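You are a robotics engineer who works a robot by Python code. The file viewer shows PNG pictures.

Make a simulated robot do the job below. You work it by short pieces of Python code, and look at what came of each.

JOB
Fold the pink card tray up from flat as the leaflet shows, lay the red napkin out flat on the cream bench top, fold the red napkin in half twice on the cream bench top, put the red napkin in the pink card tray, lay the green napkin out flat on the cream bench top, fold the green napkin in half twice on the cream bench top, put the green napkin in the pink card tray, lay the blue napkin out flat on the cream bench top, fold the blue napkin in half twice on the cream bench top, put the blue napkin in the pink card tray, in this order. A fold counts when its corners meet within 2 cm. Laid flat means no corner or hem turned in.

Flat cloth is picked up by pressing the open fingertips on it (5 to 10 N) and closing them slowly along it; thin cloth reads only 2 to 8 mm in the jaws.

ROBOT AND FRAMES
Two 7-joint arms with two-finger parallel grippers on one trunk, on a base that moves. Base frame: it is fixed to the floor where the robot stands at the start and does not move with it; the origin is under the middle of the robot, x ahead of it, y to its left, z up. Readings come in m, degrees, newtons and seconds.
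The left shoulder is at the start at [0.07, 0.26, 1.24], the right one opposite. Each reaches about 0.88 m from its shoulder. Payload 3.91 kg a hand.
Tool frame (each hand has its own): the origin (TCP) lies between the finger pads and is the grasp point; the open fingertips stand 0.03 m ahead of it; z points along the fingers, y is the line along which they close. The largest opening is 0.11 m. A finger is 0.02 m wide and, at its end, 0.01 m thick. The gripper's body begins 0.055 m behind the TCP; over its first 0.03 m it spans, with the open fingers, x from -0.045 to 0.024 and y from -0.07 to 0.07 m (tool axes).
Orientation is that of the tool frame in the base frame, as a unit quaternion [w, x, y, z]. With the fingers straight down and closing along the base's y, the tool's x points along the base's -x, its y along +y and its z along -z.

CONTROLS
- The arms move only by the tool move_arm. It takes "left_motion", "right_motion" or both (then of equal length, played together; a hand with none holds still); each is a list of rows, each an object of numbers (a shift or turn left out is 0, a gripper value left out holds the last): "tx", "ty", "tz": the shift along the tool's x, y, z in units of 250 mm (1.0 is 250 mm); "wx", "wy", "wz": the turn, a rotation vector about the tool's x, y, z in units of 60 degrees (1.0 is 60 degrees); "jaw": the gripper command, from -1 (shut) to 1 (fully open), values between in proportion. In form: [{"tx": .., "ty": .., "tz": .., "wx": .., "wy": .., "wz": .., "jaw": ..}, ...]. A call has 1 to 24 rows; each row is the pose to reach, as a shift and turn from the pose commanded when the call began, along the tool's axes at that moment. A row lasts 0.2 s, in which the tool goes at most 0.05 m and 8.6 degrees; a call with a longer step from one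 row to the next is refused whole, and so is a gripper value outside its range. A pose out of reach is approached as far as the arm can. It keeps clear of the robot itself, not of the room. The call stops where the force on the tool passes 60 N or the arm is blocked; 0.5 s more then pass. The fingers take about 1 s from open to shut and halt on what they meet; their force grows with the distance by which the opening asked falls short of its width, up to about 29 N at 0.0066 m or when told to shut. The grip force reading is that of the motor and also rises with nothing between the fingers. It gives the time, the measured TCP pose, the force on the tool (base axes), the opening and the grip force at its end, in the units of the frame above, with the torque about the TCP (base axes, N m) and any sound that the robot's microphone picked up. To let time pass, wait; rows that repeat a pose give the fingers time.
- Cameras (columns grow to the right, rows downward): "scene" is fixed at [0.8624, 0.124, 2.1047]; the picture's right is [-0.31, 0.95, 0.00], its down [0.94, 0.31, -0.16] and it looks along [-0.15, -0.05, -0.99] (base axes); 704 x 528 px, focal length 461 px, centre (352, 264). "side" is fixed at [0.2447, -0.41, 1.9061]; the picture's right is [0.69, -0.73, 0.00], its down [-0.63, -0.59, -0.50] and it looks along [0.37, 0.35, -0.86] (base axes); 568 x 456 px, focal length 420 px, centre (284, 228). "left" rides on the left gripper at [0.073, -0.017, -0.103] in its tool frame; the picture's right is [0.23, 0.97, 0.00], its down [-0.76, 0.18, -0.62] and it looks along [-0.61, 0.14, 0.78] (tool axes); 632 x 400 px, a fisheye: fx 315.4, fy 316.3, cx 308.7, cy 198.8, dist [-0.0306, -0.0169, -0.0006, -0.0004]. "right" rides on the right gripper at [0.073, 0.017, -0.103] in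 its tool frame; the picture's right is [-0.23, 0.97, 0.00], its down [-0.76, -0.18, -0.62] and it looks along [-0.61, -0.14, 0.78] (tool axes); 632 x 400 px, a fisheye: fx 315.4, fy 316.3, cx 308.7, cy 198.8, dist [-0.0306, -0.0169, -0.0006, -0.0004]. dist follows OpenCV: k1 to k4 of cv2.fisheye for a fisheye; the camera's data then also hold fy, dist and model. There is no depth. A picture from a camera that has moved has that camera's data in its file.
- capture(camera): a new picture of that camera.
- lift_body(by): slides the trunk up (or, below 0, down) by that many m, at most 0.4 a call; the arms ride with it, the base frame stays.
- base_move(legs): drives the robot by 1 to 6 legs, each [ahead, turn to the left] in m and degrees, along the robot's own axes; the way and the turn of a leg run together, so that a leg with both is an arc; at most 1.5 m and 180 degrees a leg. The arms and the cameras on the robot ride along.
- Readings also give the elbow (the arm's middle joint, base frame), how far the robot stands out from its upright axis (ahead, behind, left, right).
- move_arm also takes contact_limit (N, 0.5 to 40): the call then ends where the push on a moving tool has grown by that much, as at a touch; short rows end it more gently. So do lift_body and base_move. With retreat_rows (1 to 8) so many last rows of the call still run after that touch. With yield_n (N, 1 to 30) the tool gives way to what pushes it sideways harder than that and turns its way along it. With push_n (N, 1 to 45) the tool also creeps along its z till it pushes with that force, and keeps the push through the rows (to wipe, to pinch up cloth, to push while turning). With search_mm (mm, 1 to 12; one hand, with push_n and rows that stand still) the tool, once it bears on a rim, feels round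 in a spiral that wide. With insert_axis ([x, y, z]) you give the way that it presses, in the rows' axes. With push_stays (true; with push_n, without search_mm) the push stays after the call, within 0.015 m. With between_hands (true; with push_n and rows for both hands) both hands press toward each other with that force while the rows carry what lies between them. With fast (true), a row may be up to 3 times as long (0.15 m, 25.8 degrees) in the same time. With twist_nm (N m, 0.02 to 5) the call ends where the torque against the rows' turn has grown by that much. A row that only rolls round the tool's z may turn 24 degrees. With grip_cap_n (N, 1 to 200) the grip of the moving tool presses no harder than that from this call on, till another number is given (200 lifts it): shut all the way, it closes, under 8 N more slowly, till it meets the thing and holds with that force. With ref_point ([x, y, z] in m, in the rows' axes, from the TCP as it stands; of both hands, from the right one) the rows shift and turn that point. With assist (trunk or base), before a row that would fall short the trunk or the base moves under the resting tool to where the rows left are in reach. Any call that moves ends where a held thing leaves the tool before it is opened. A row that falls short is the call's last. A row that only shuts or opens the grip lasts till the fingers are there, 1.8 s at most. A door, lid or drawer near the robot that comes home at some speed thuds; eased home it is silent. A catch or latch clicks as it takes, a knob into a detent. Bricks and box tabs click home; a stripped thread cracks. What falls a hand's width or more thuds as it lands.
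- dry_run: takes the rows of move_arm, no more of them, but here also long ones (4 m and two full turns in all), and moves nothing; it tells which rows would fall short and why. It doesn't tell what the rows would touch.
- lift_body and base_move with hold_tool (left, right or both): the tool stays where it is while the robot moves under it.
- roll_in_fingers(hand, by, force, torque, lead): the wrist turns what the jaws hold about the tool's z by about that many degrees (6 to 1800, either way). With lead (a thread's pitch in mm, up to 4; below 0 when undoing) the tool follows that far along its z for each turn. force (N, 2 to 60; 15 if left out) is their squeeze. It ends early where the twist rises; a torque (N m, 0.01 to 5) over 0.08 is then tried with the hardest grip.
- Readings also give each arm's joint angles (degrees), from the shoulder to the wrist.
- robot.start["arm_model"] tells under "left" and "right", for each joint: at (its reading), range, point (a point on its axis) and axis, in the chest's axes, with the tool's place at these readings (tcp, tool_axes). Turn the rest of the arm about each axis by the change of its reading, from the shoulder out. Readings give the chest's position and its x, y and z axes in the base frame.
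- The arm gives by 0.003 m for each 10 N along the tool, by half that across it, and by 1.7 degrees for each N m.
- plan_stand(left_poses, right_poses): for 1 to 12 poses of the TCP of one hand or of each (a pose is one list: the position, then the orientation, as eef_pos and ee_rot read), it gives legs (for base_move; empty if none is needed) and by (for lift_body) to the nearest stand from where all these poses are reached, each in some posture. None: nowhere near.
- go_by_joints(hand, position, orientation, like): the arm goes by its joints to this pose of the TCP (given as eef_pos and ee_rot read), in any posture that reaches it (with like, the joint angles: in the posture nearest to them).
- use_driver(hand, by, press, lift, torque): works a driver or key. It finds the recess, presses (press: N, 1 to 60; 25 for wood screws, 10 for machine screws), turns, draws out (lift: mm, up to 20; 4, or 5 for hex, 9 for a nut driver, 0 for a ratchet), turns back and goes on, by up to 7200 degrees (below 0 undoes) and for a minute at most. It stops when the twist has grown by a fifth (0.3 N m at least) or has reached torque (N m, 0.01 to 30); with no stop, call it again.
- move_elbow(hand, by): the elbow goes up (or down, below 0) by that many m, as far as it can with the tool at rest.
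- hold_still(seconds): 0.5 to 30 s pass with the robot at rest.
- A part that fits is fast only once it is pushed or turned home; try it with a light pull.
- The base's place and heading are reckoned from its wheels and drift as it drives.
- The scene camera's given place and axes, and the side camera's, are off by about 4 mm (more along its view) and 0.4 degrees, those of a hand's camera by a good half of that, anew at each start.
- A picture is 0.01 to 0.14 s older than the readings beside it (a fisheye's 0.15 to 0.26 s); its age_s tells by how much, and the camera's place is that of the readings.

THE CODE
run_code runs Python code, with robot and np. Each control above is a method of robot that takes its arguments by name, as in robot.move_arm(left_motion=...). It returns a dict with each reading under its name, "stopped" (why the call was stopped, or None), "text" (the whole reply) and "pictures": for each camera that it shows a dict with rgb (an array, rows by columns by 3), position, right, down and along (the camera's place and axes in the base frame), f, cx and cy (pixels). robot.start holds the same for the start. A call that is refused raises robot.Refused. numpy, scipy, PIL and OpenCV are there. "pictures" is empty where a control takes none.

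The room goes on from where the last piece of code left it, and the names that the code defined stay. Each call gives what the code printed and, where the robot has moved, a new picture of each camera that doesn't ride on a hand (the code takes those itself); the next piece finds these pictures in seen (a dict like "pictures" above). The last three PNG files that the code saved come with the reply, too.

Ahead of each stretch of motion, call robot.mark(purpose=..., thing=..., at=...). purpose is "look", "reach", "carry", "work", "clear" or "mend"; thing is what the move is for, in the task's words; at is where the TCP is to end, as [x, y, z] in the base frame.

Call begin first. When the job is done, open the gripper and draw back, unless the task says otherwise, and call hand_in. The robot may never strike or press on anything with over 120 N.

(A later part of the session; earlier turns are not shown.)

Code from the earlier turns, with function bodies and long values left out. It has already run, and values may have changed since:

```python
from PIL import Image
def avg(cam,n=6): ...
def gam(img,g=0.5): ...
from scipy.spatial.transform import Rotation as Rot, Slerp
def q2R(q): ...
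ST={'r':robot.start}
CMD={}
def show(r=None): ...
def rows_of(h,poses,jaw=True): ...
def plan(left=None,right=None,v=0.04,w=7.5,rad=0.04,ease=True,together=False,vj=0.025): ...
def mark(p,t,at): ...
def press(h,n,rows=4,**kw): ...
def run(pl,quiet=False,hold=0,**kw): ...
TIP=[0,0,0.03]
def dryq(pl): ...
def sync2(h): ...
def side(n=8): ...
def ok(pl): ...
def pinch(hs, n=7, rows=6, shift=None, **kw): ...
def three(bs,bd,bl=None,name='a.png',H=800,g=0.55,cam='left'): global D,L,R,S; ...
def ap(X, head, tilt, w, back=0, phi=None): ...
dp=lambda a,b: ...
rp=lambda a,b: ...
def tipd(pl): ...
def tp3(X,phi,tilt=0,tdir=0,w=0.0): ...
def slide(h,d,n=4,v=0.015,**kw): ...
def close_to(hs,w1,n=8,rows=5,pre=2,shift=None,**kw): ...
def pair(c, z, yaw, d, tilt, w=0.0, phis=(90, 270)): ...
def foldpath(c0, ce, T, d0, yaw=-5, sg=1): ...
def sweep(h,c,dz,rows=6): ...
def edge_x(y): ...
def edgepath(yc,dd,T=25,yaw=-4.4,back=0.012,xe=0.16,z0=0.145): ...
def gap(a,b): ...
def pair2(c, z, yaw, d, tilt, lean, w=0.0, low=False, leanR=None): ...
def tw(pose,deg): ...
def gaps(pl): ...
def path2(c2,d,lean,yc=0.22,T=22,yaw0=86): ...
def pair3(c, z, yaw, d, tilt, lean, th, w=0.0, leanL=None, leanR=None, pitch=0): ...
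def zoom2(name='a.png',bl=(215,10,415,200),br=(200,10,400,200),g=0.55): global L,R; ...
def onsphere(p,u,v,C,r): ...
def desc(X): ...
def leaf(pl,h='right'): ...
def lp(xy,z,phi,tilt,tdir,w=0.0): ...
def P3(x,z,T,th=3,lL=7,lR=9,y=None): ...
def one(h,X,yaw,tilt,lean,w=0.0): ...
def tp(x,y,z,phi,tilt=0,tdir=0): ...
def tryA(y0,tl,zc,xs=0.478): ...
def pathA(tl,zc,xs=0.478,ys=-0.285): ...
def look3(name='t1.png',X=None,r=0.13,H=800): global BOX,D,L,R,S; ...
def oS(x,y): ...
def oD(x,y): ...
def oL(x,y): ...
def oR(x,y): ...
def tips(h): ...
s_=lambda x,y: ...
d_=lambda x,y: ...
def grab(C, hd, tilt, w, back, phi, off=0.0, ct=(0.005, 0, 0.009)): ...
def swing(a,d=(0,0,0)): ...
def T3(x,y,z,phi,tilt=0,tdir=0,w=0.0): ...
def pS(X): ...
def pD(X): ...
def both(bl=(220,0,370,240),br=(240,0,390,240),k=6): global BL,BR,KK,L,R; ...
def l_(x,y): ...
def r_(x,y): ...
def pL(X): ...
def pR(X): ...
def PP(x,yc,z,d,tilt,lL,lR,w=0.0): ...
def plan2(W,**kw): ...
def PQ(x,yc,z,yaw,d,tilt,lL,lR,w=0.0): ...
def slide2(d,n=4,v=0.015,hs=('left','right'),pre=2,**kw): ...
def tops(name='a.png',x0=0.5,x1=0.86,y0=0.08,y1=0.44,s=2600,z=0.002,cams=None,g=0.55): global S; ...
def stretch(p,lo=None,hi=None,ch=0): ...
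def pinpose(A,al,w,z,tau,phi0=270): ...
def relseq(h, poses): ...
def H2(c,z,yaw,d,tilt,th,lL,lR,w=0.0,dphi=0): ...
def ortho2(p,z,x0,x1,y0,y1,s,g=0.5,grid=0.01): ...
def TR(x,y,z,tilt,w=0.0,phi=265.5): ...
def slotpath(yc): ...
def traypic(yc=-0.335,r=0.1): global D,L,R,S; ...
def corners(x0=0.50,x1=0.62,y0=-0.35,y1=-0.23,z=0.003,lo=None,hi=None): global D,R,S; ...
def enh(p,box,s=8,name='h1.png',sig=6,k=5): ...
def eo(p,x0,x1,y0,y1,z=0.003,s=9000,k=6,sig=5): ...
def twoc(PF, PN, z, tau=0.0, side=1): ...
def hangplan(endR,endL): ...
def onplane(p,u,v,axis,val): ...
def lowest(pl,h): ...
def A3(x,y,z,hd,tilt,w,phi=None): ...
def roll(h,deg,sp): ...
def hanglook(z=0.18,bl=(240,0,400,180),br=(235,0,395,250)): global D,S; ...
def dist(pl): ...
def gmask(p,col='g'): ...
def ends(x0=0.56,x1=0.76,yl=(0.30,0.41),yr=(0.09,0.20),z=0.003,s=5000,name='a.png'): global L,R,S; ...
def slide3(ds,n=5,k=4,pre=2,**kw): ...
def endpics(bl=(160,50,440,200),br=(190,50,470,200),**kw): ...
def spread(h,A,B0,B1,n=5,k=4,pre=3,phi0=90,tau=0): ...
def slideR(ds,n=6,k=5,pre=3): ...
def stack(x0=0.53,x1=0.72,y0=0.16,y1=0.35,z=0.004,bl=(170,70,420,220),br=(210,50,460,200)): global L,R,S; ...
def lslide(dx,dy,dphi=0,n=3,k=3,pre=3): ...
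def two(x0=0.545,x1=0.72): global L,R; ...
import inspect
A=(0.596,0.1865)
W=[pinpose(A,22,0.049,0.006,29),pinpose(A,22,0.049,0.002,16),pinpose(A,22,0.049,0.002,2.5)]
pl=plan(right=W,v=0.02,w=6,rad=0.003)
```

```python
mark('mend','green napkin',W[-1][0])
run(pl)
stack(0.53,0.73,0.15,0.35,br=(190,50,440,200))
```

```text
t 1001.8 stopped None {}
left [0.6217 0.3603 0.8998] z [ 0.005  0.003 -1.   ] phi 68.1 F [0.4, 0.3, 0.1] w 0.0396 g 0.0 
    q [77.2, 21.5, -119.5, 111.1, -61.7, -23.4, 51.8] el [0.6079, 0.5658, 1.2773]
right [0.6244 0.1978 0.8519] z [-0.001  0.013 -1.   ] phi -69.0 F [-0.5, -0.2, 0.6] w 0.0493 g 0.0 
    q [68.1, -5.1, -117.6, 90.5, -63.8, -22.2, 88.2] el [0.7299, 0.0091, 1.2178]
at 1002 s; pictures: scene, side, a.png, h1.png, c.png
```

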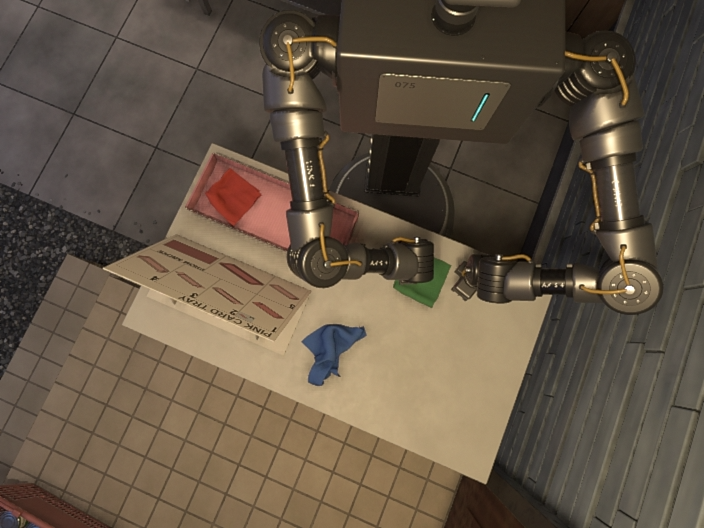

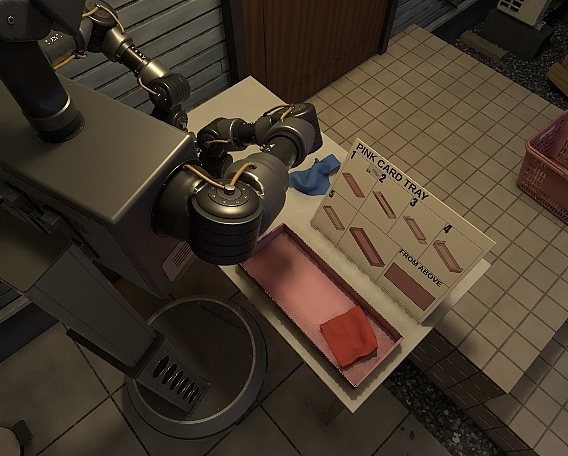

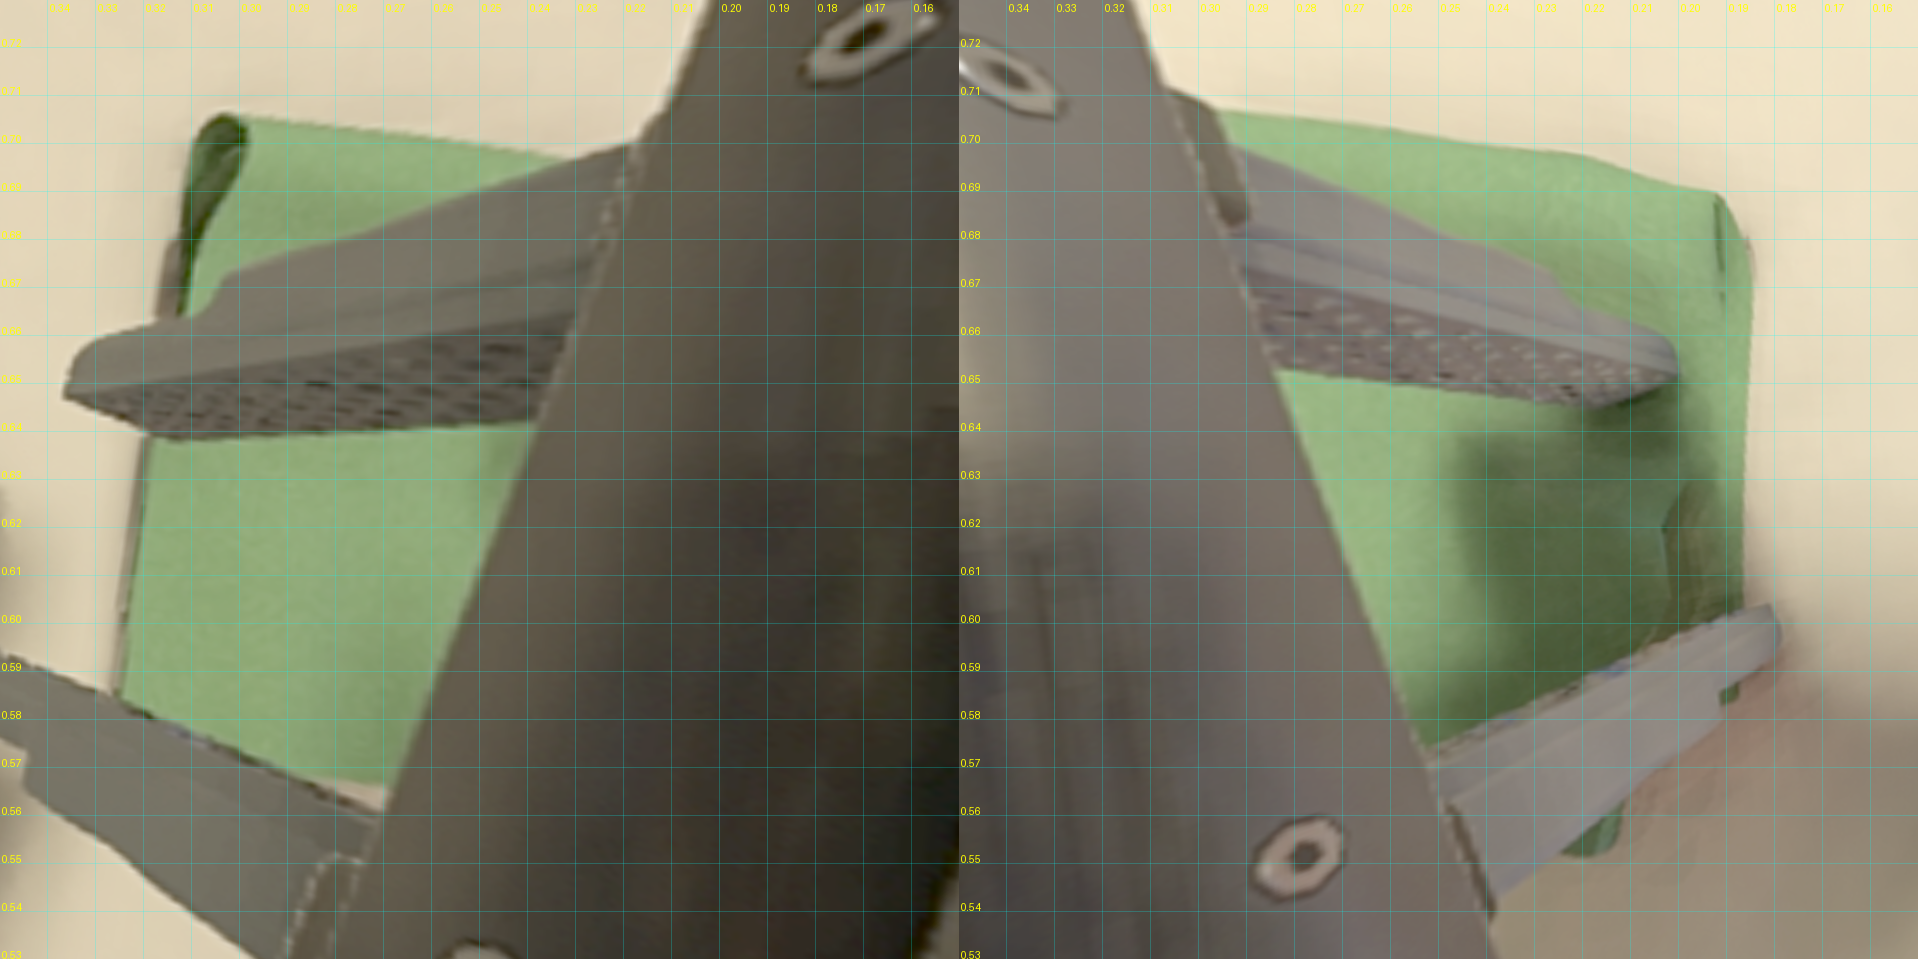

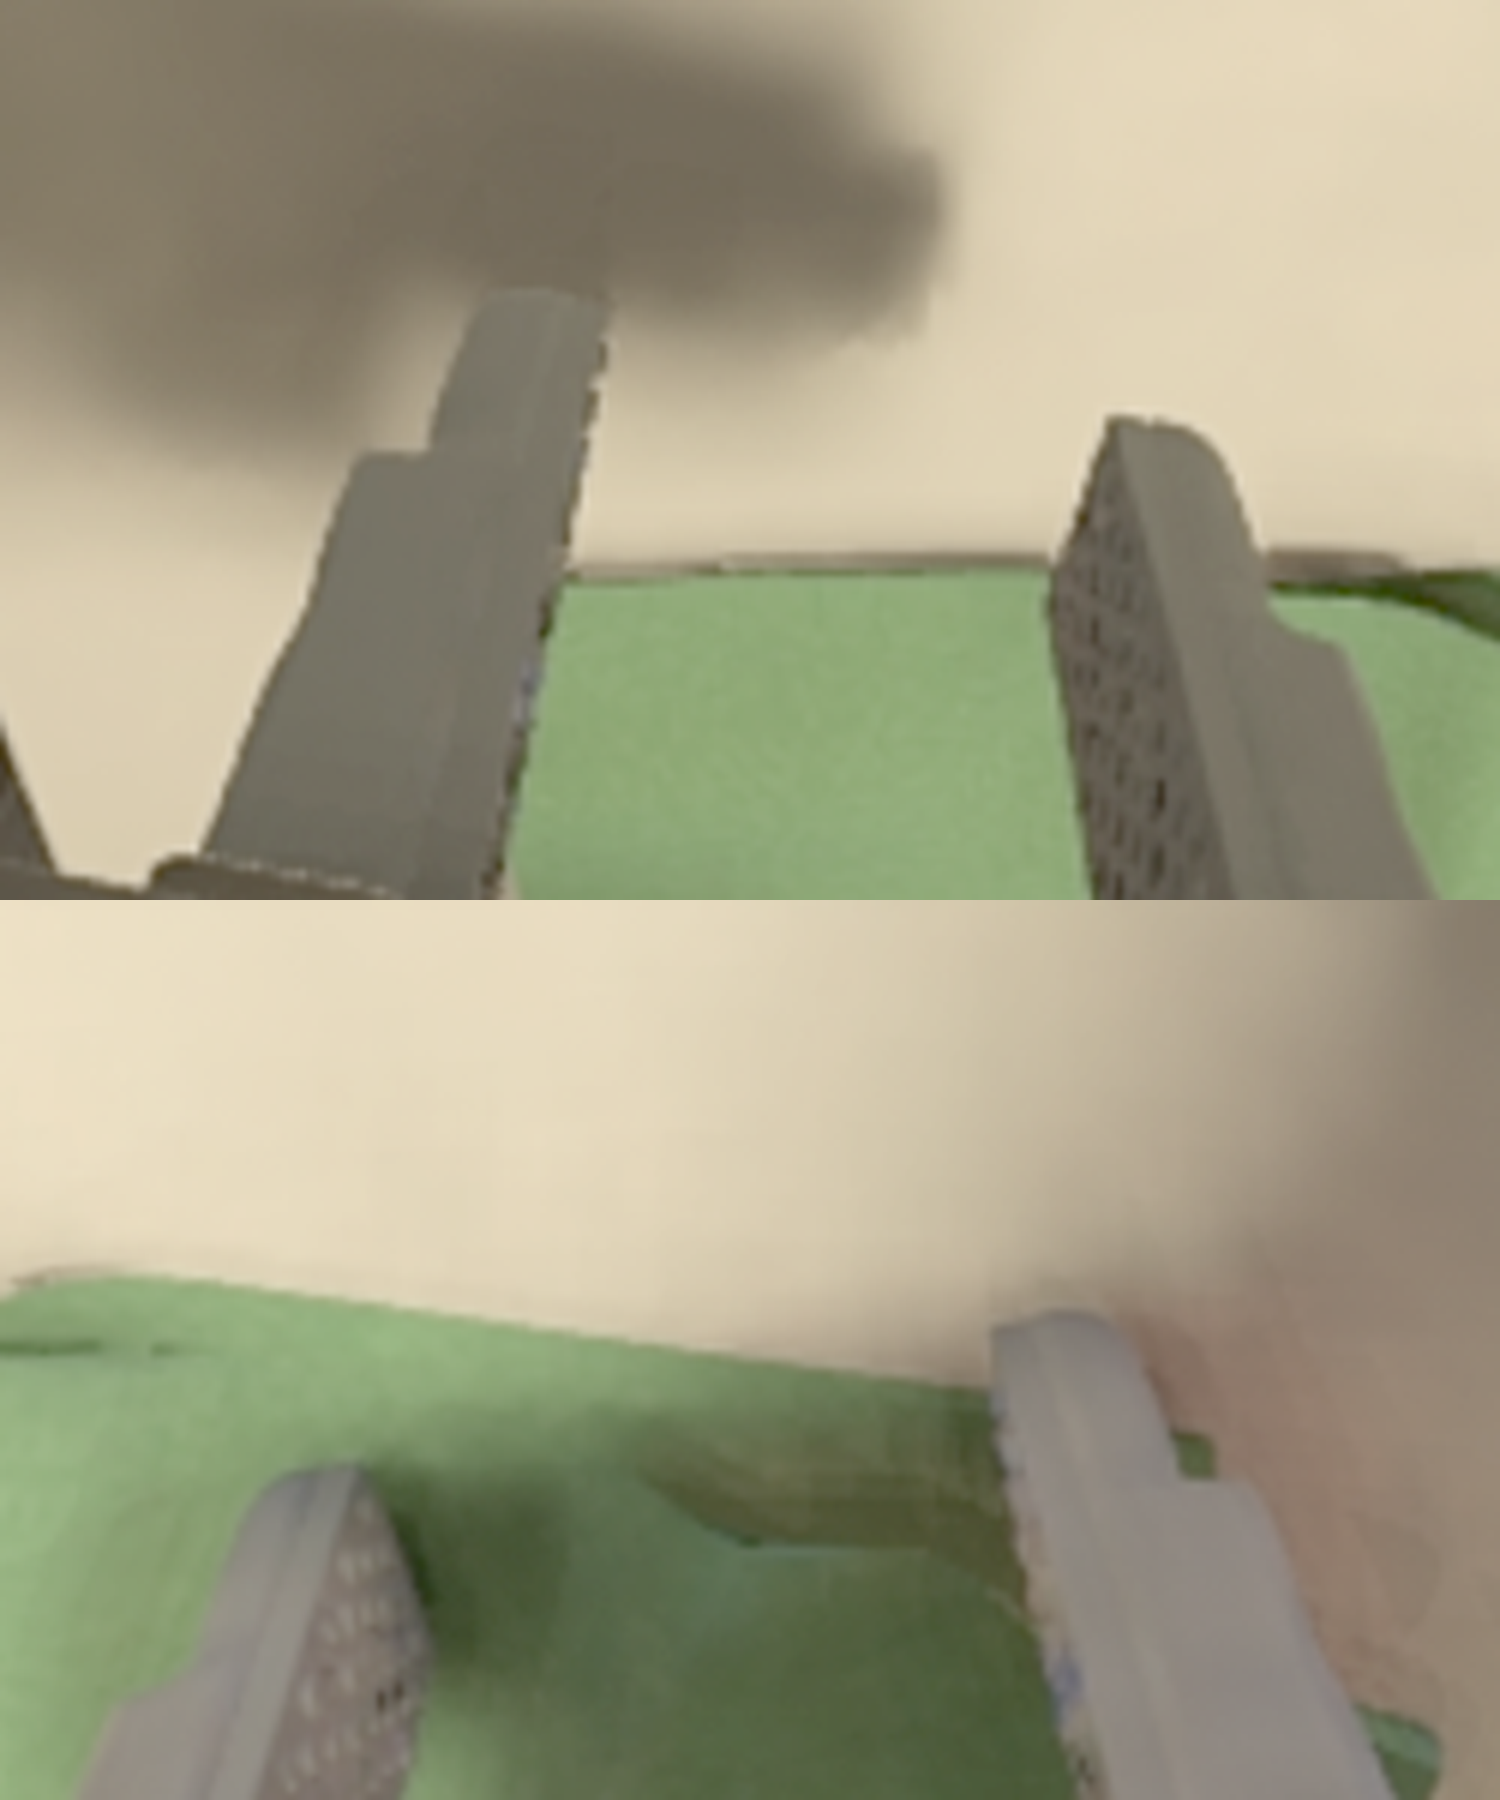

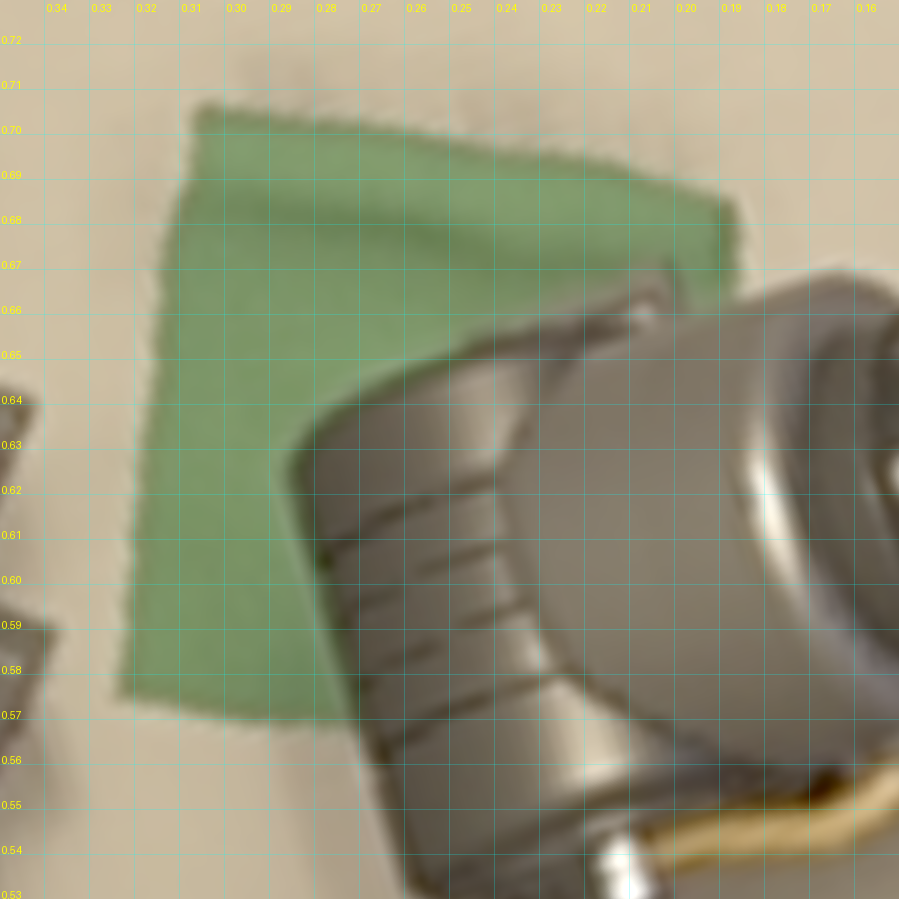

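```python
r=robot.capture(camera='right');print({k:np.round(r[k],4) for k in r if k.startswith('right_') and not isinstance(r[k],(str,dict))})
print(CMD['right'][0],CMD['right'][1].apply([0,0,1]))
```

```text
{}
[0.6245 0.198  0.8533] [ 0.0404  0.0163 -0.999 ]
at 1002 s; pictures: none, as the robot has not moved
```

```python
r=press('right',5,rows=4);show()
def share(h):
    r=ST['r'];F=np.array(r[h+'_contact_force']);T=np.array(r[h+'_wrist_torque']);Rr=q2R(r[h+'_ee_rot'])
    Ft=Rr.inv().apply(F);Tt=Rr.inv().apply(T)
    # contact at z=0.03 in the tool frame
    y=(Tt[0]+0.03*Ft[1])/Ft[2]; x=-(Tt[1]-0.03*Ft[0])/Ft[2]
    print(h,'F',F,'T',T,'centre of push (tool x,y)',round(x,4),round(y,4),'base',np.round(np.array(r[h+'_eef_pos'])+Rr.apply([x,y,0.03]),4))
share('right')
```

```text
>> stops so far: 2, the hardest at 84 N
t 1002.8 stopped None {}
left [0.6216 0.3602 0.8996] z [ 0.005  0.003 -1.   ] phi 68.1 F [0.4, -0.8, 0.1] w 0.0396 g 0.0 
    q [77.2, 21.5, -119.5, 111.1, -61.6, -23.4, 51.7] el [0.6079, 0.5658, 1.2773]
right [0.6243 0.1986 0.8522] z [ 0.001  0.016 -1.   ] phi -69.1 F [0.5, -0.8, 6.2] w 0.0493 g 0.0 
    q [68.0, -5.2, -117.6, 90.5, -63.7, -22.6, 88.3] el [0.7299, 0.0091, 1.2178]
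right F [ 0.5 -0.8  6.2] T [ 0.02 -0.1  -0.02] centre of push (tool x,y) -0.0013 -0.0151 base [0.638  0.2057 0.8223]
at 1003 s; pictures: scene, side
```

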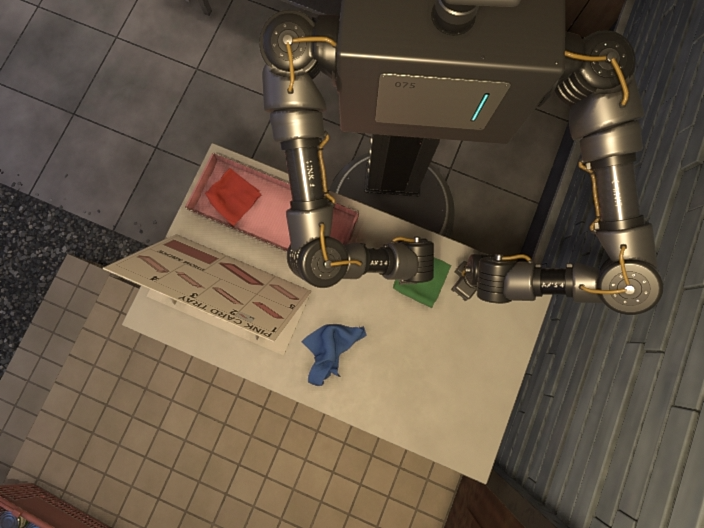

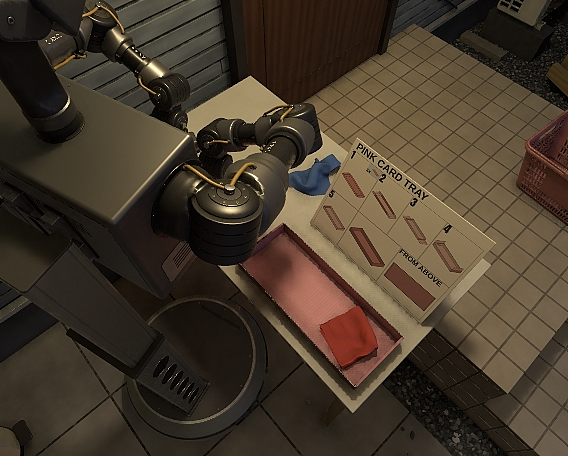

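```python
def tipby(h,deg,al,n=5,rows=3):
    p,Rr,w=CMD[h];d=np.array([np.cos(np.radians(al)),np.sin(np.radians(al)),0])
    dR=Rot.from_rotvec(np.cross([0,0,1],d)*np.radians(-deg));t=p+Rr.apply(TIP);R2=dR*Rr;p2=t-R2.apply(TIP)
    r=robot.move_arm(**{h+'_motion':rows_of(h,[(p2,R2,w)]*rows,jaw=False)},push_n=n);ST['r']=r;sync2(h)
sync2('right')
tipby('right',1.3,22);show();share('right')
```

```text
t 1003.6 stopped None {}
left [0.6216 0.36   0.8998] z [ 0.004  0.005 -1.   ] phi 68.2 F [0.0, 0.5, 0.8] w 0.0396 g 0.1 
    q [77.2, 21.5, -119.5, 111.1, -61.6, -23.4, 51.8] el [0.6079, 0.5658, 1.2773]
right [0.624  0.1986 0.8524] z [ 0.015  0.021 -1.   ] phi -69.0 F [0.5, -1.2, 6.6] w 0.0491 g 0.0 
    q [68.0, -5.2, -117.8, 91.1, -63.8, -23.6, 88.8] el [0.7283, 0.0098, 1.2191]
right F [ 0.5 -1.2  6.6] T [-0.02  0.2   0.03] centre of push (tool x,y) -0.0136 0.0302 base [0.5914 0.2011 0.822 ]
at 1004 s; pictures: scene, side
```

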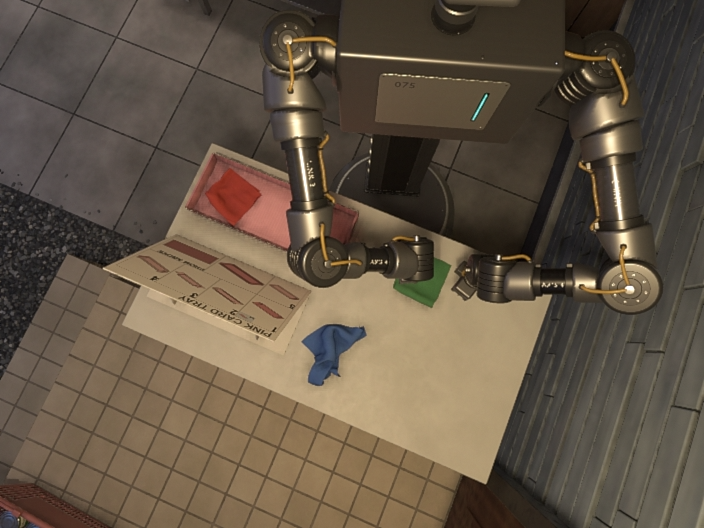

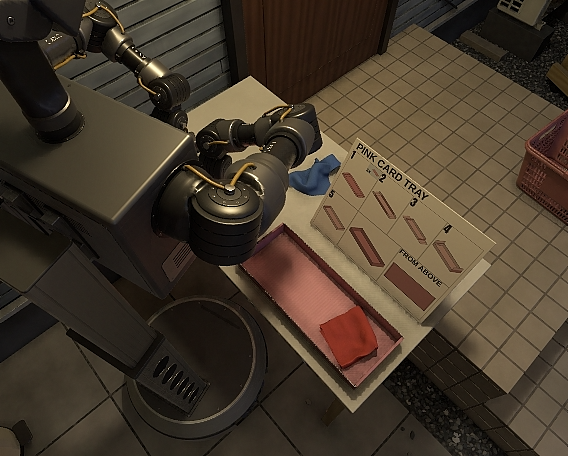

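```python
p,Rr,w=CMD['right'];d=np.array([np.cos(np.radians(22)),np.sin(np.radians(22)),0])
dR=Rot.from_rotvec(np.cross([0,0,1],d)*np.radians(0.6));t=p+Rr.apply(TIP);R2=dR*Rr
C0=list(CMD['right'])
A=np.array(A);B0=np.array((0.655,0.2105));B1=np.array((0.686,0.205));P=[]
for i in range(6):
    B=B0+(B1-B0)*i/5;dd=B-A
    P.append(pinpose(A,np.degrees(np.arctan2(dd[1],dd[0]))%360,np.linalg.norm(dd)-0.015,0.001,0,phi0=270))
CMD['right']=[t-R2.apply(TIP),R2,w];seq=[tuple(CMD['right'])]*2+relseq('right',P);CMD['right']=C0
mark('mend','green napkin',seq[-1][0])
r=robot.move_arm(right_motion=rows_of('right',seq),push_n=5.5);ST['r']=r;CMD['right'][2]=seq[-1][2];sync2('right')
show();share('right')
stack(0.53,0.73,0.15,0.35,br=(190,50,440,200))
```

```text
t 1005.4 stopped None {}
left [0.6214 0.3602 0.8998] z [ 0.004  0.005 -1.   ] phi 68.2 F [0.1, -0.2, -0.7] w 0.0396 g 0.1 
    q [77.2, 21.5, -119.5, 111.1, -61.7, -23.4, 51.8] el [0.6079, 0.5658, 1.2773]
right [0.6388 0.1952 0.8514] z [ 0.005  0.019 -1.   ] phi -79.1 F [-1.0, -0.1, 5.6] w 0.0768 g 0.0 
    q [67.3, -3.4, -115.4, 89.2, -64.7, -23.0, 95.1] el [0.7334, -0.0028, 1.2131]
right F [-1.  -0.1  5.6] T [ 0.02 -0.04  0.06] centre of push (tool x,y) -0.0012 -0.0126 base [0.6511 0.1994 0.8215]
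at 1005 s; pictures: scene, side, a.png, h1.png, c.png
```

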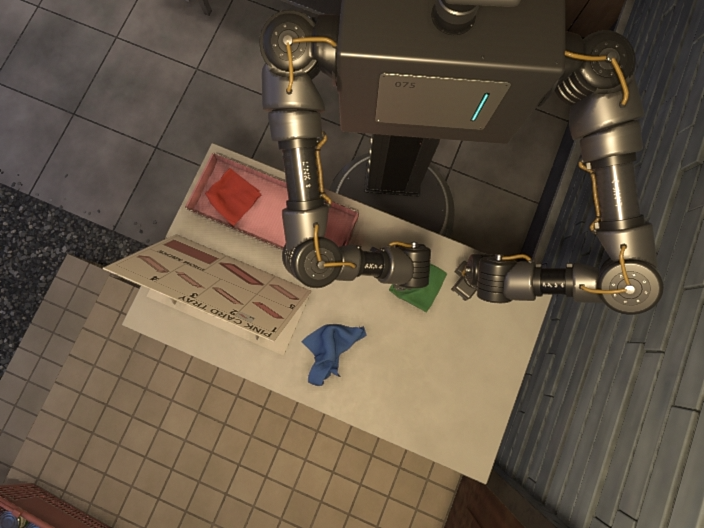

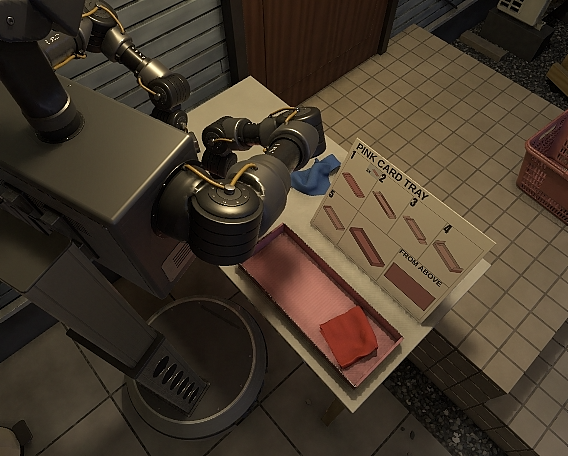

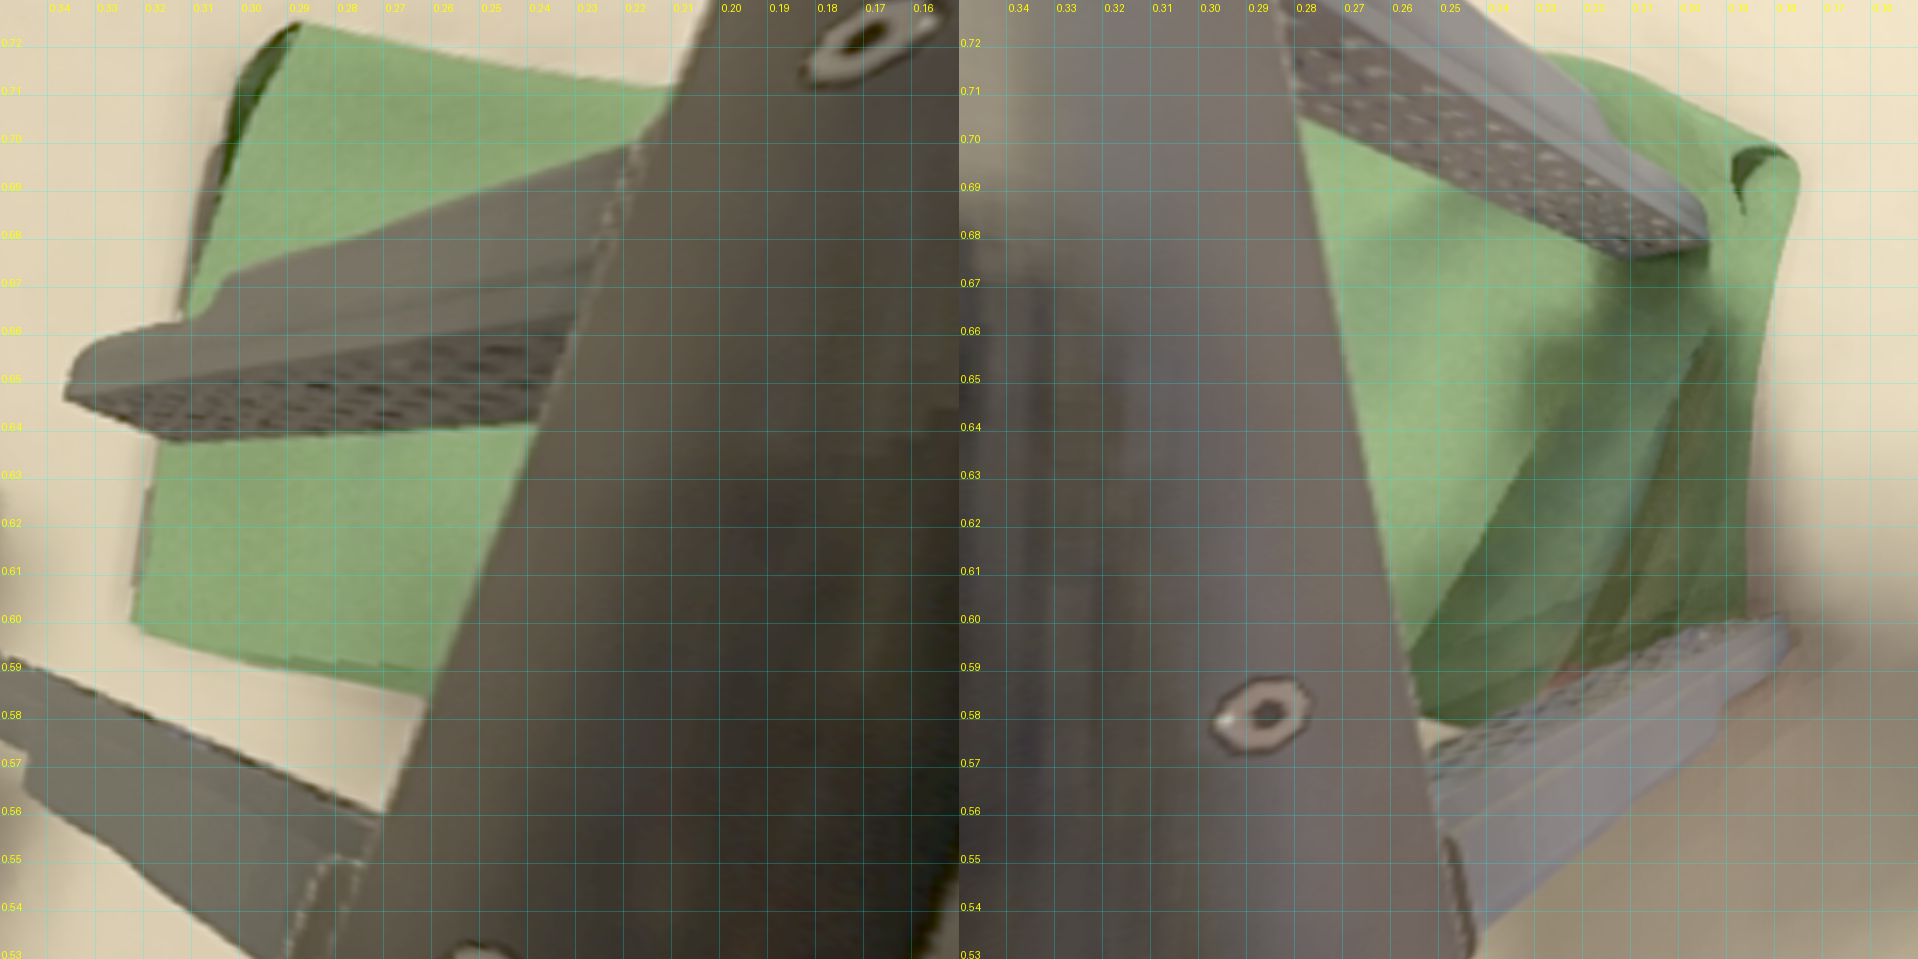

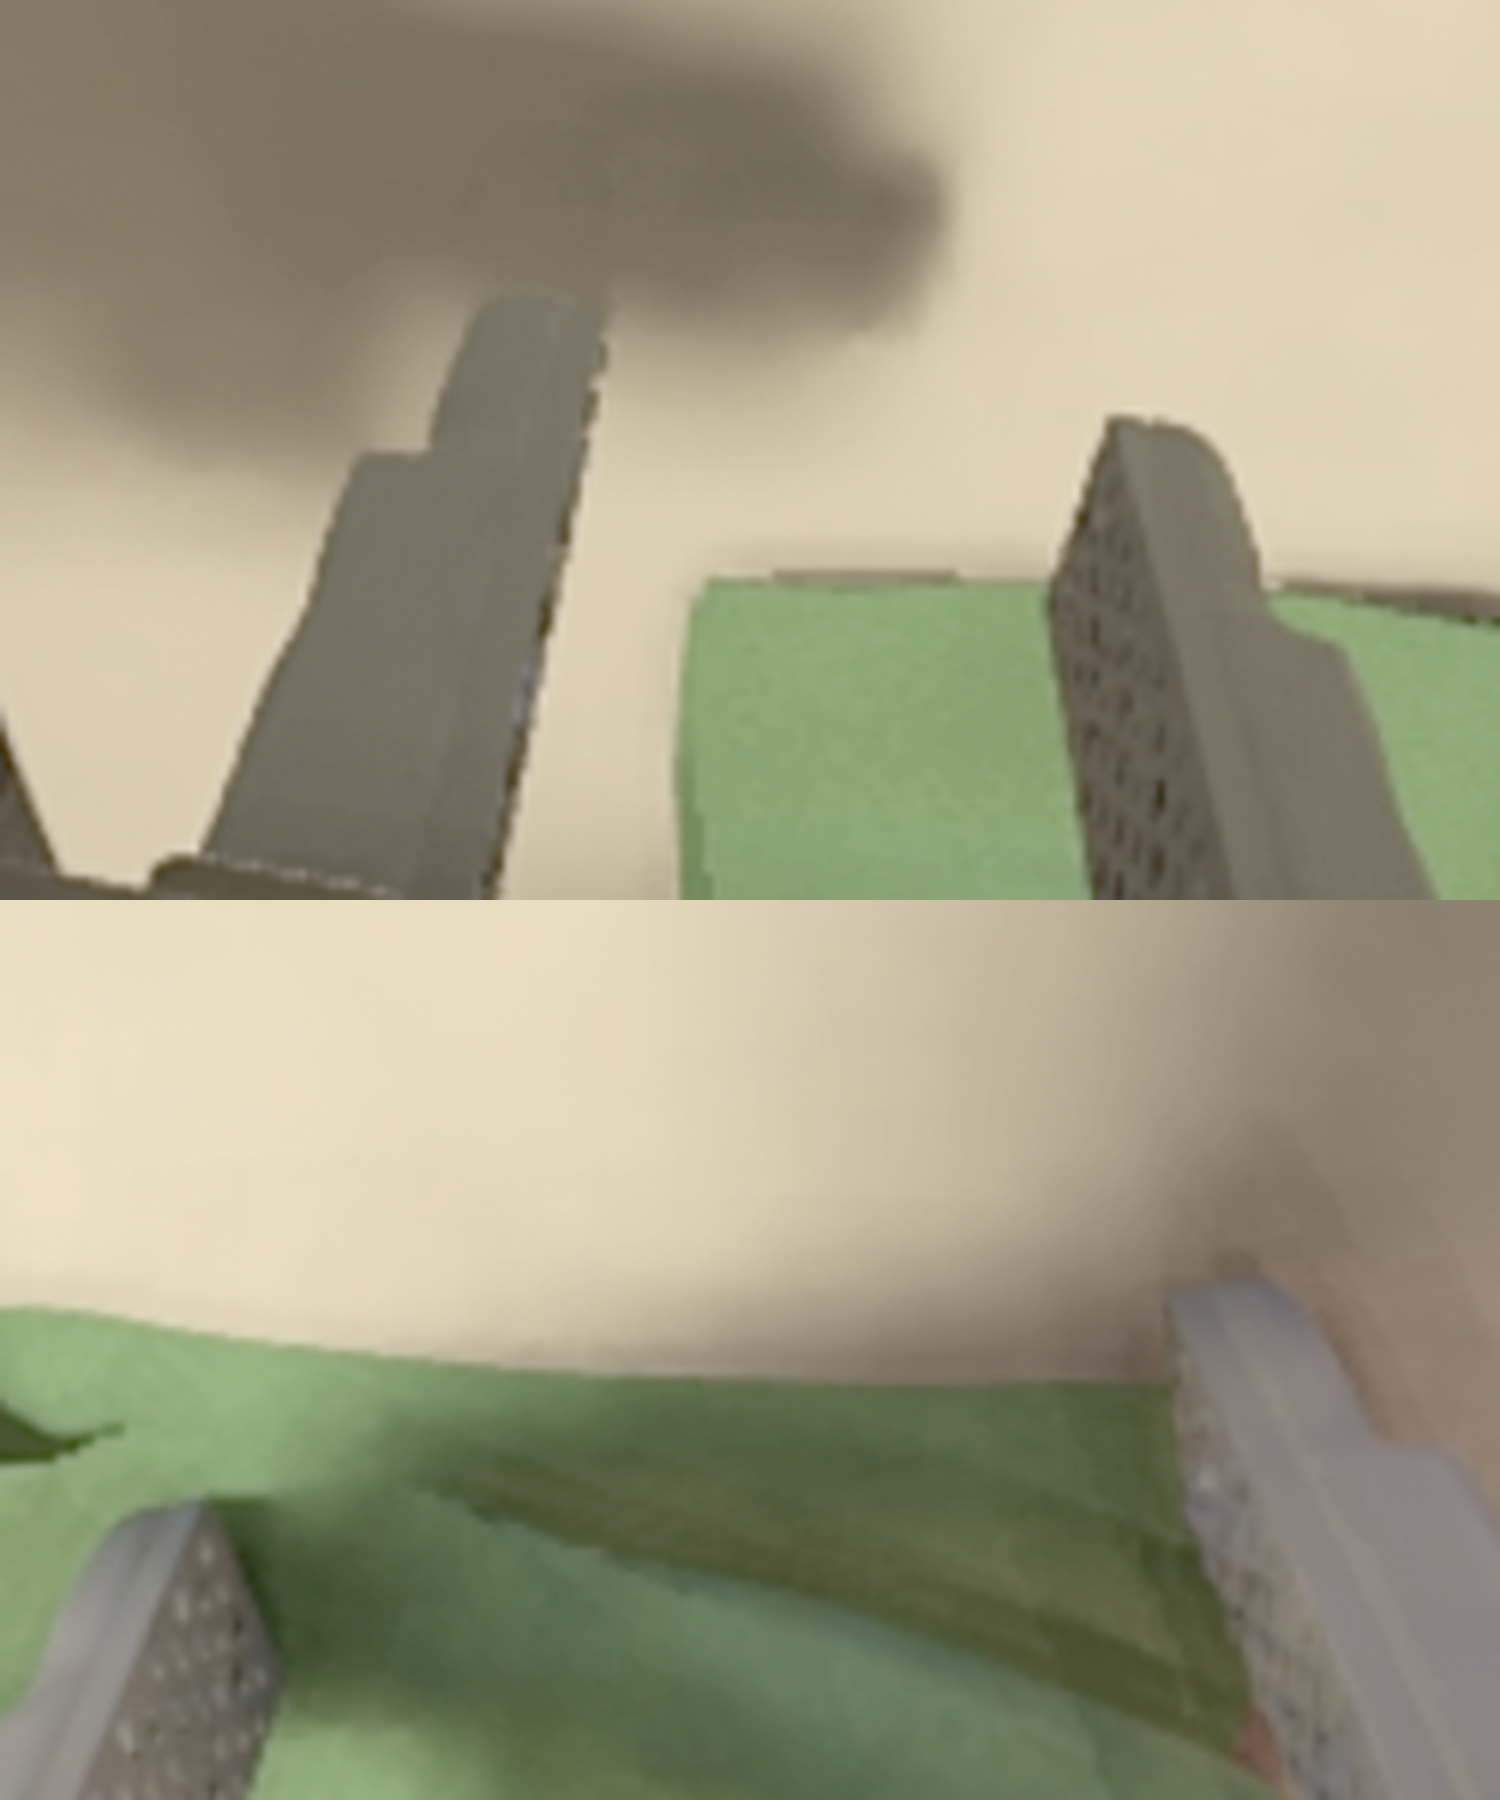

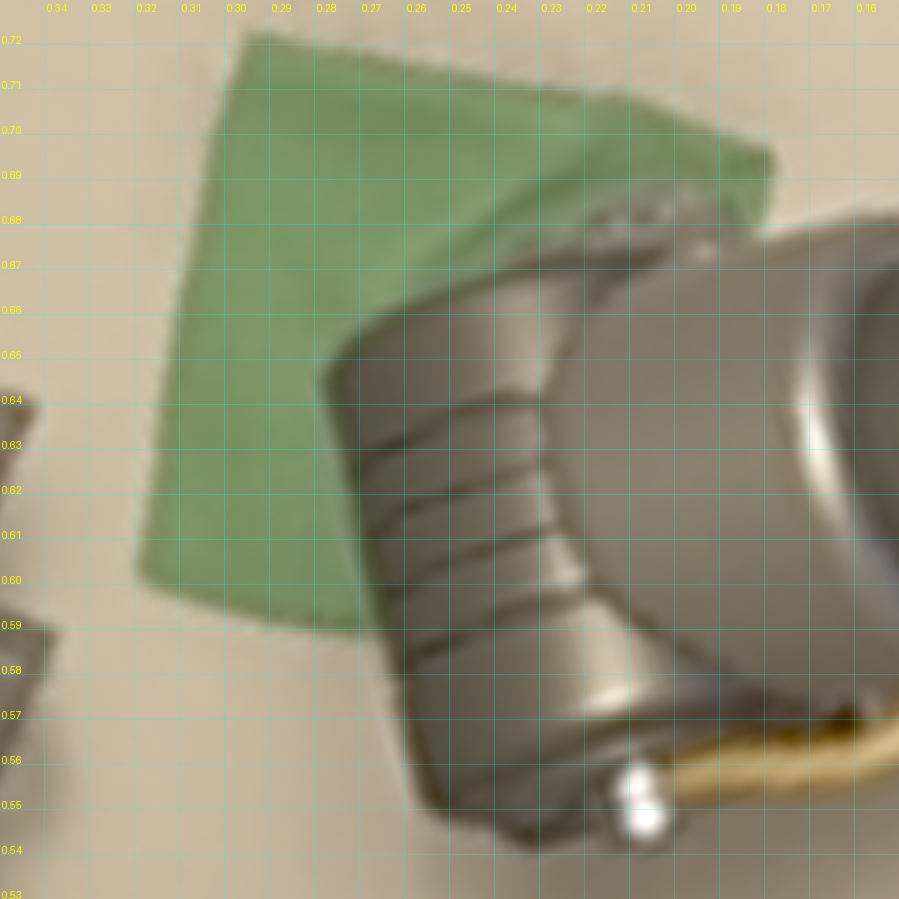

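```python
R=avg('right',16);L=avg('left',14)
a=Image.fromarray(gam(R['rgb'],0.4)).crop((130,60,450,260));a.resize((a.width*6,a.height*6),Image.LANCZOS).save('a.png')
a=Image.fromarray(gam(L['rgb'],0.45)).crop((200,110,520,310));a.resize((a.width*5,a.height*5),Image.LANCZOS).save('b.png')
print(R['position'],L['position'])
```

```text
[0.6342 0.1183 0.9547] [0.6305 0.4333 1.0038]
at 1005 s; pictures: a.png, b.png
```

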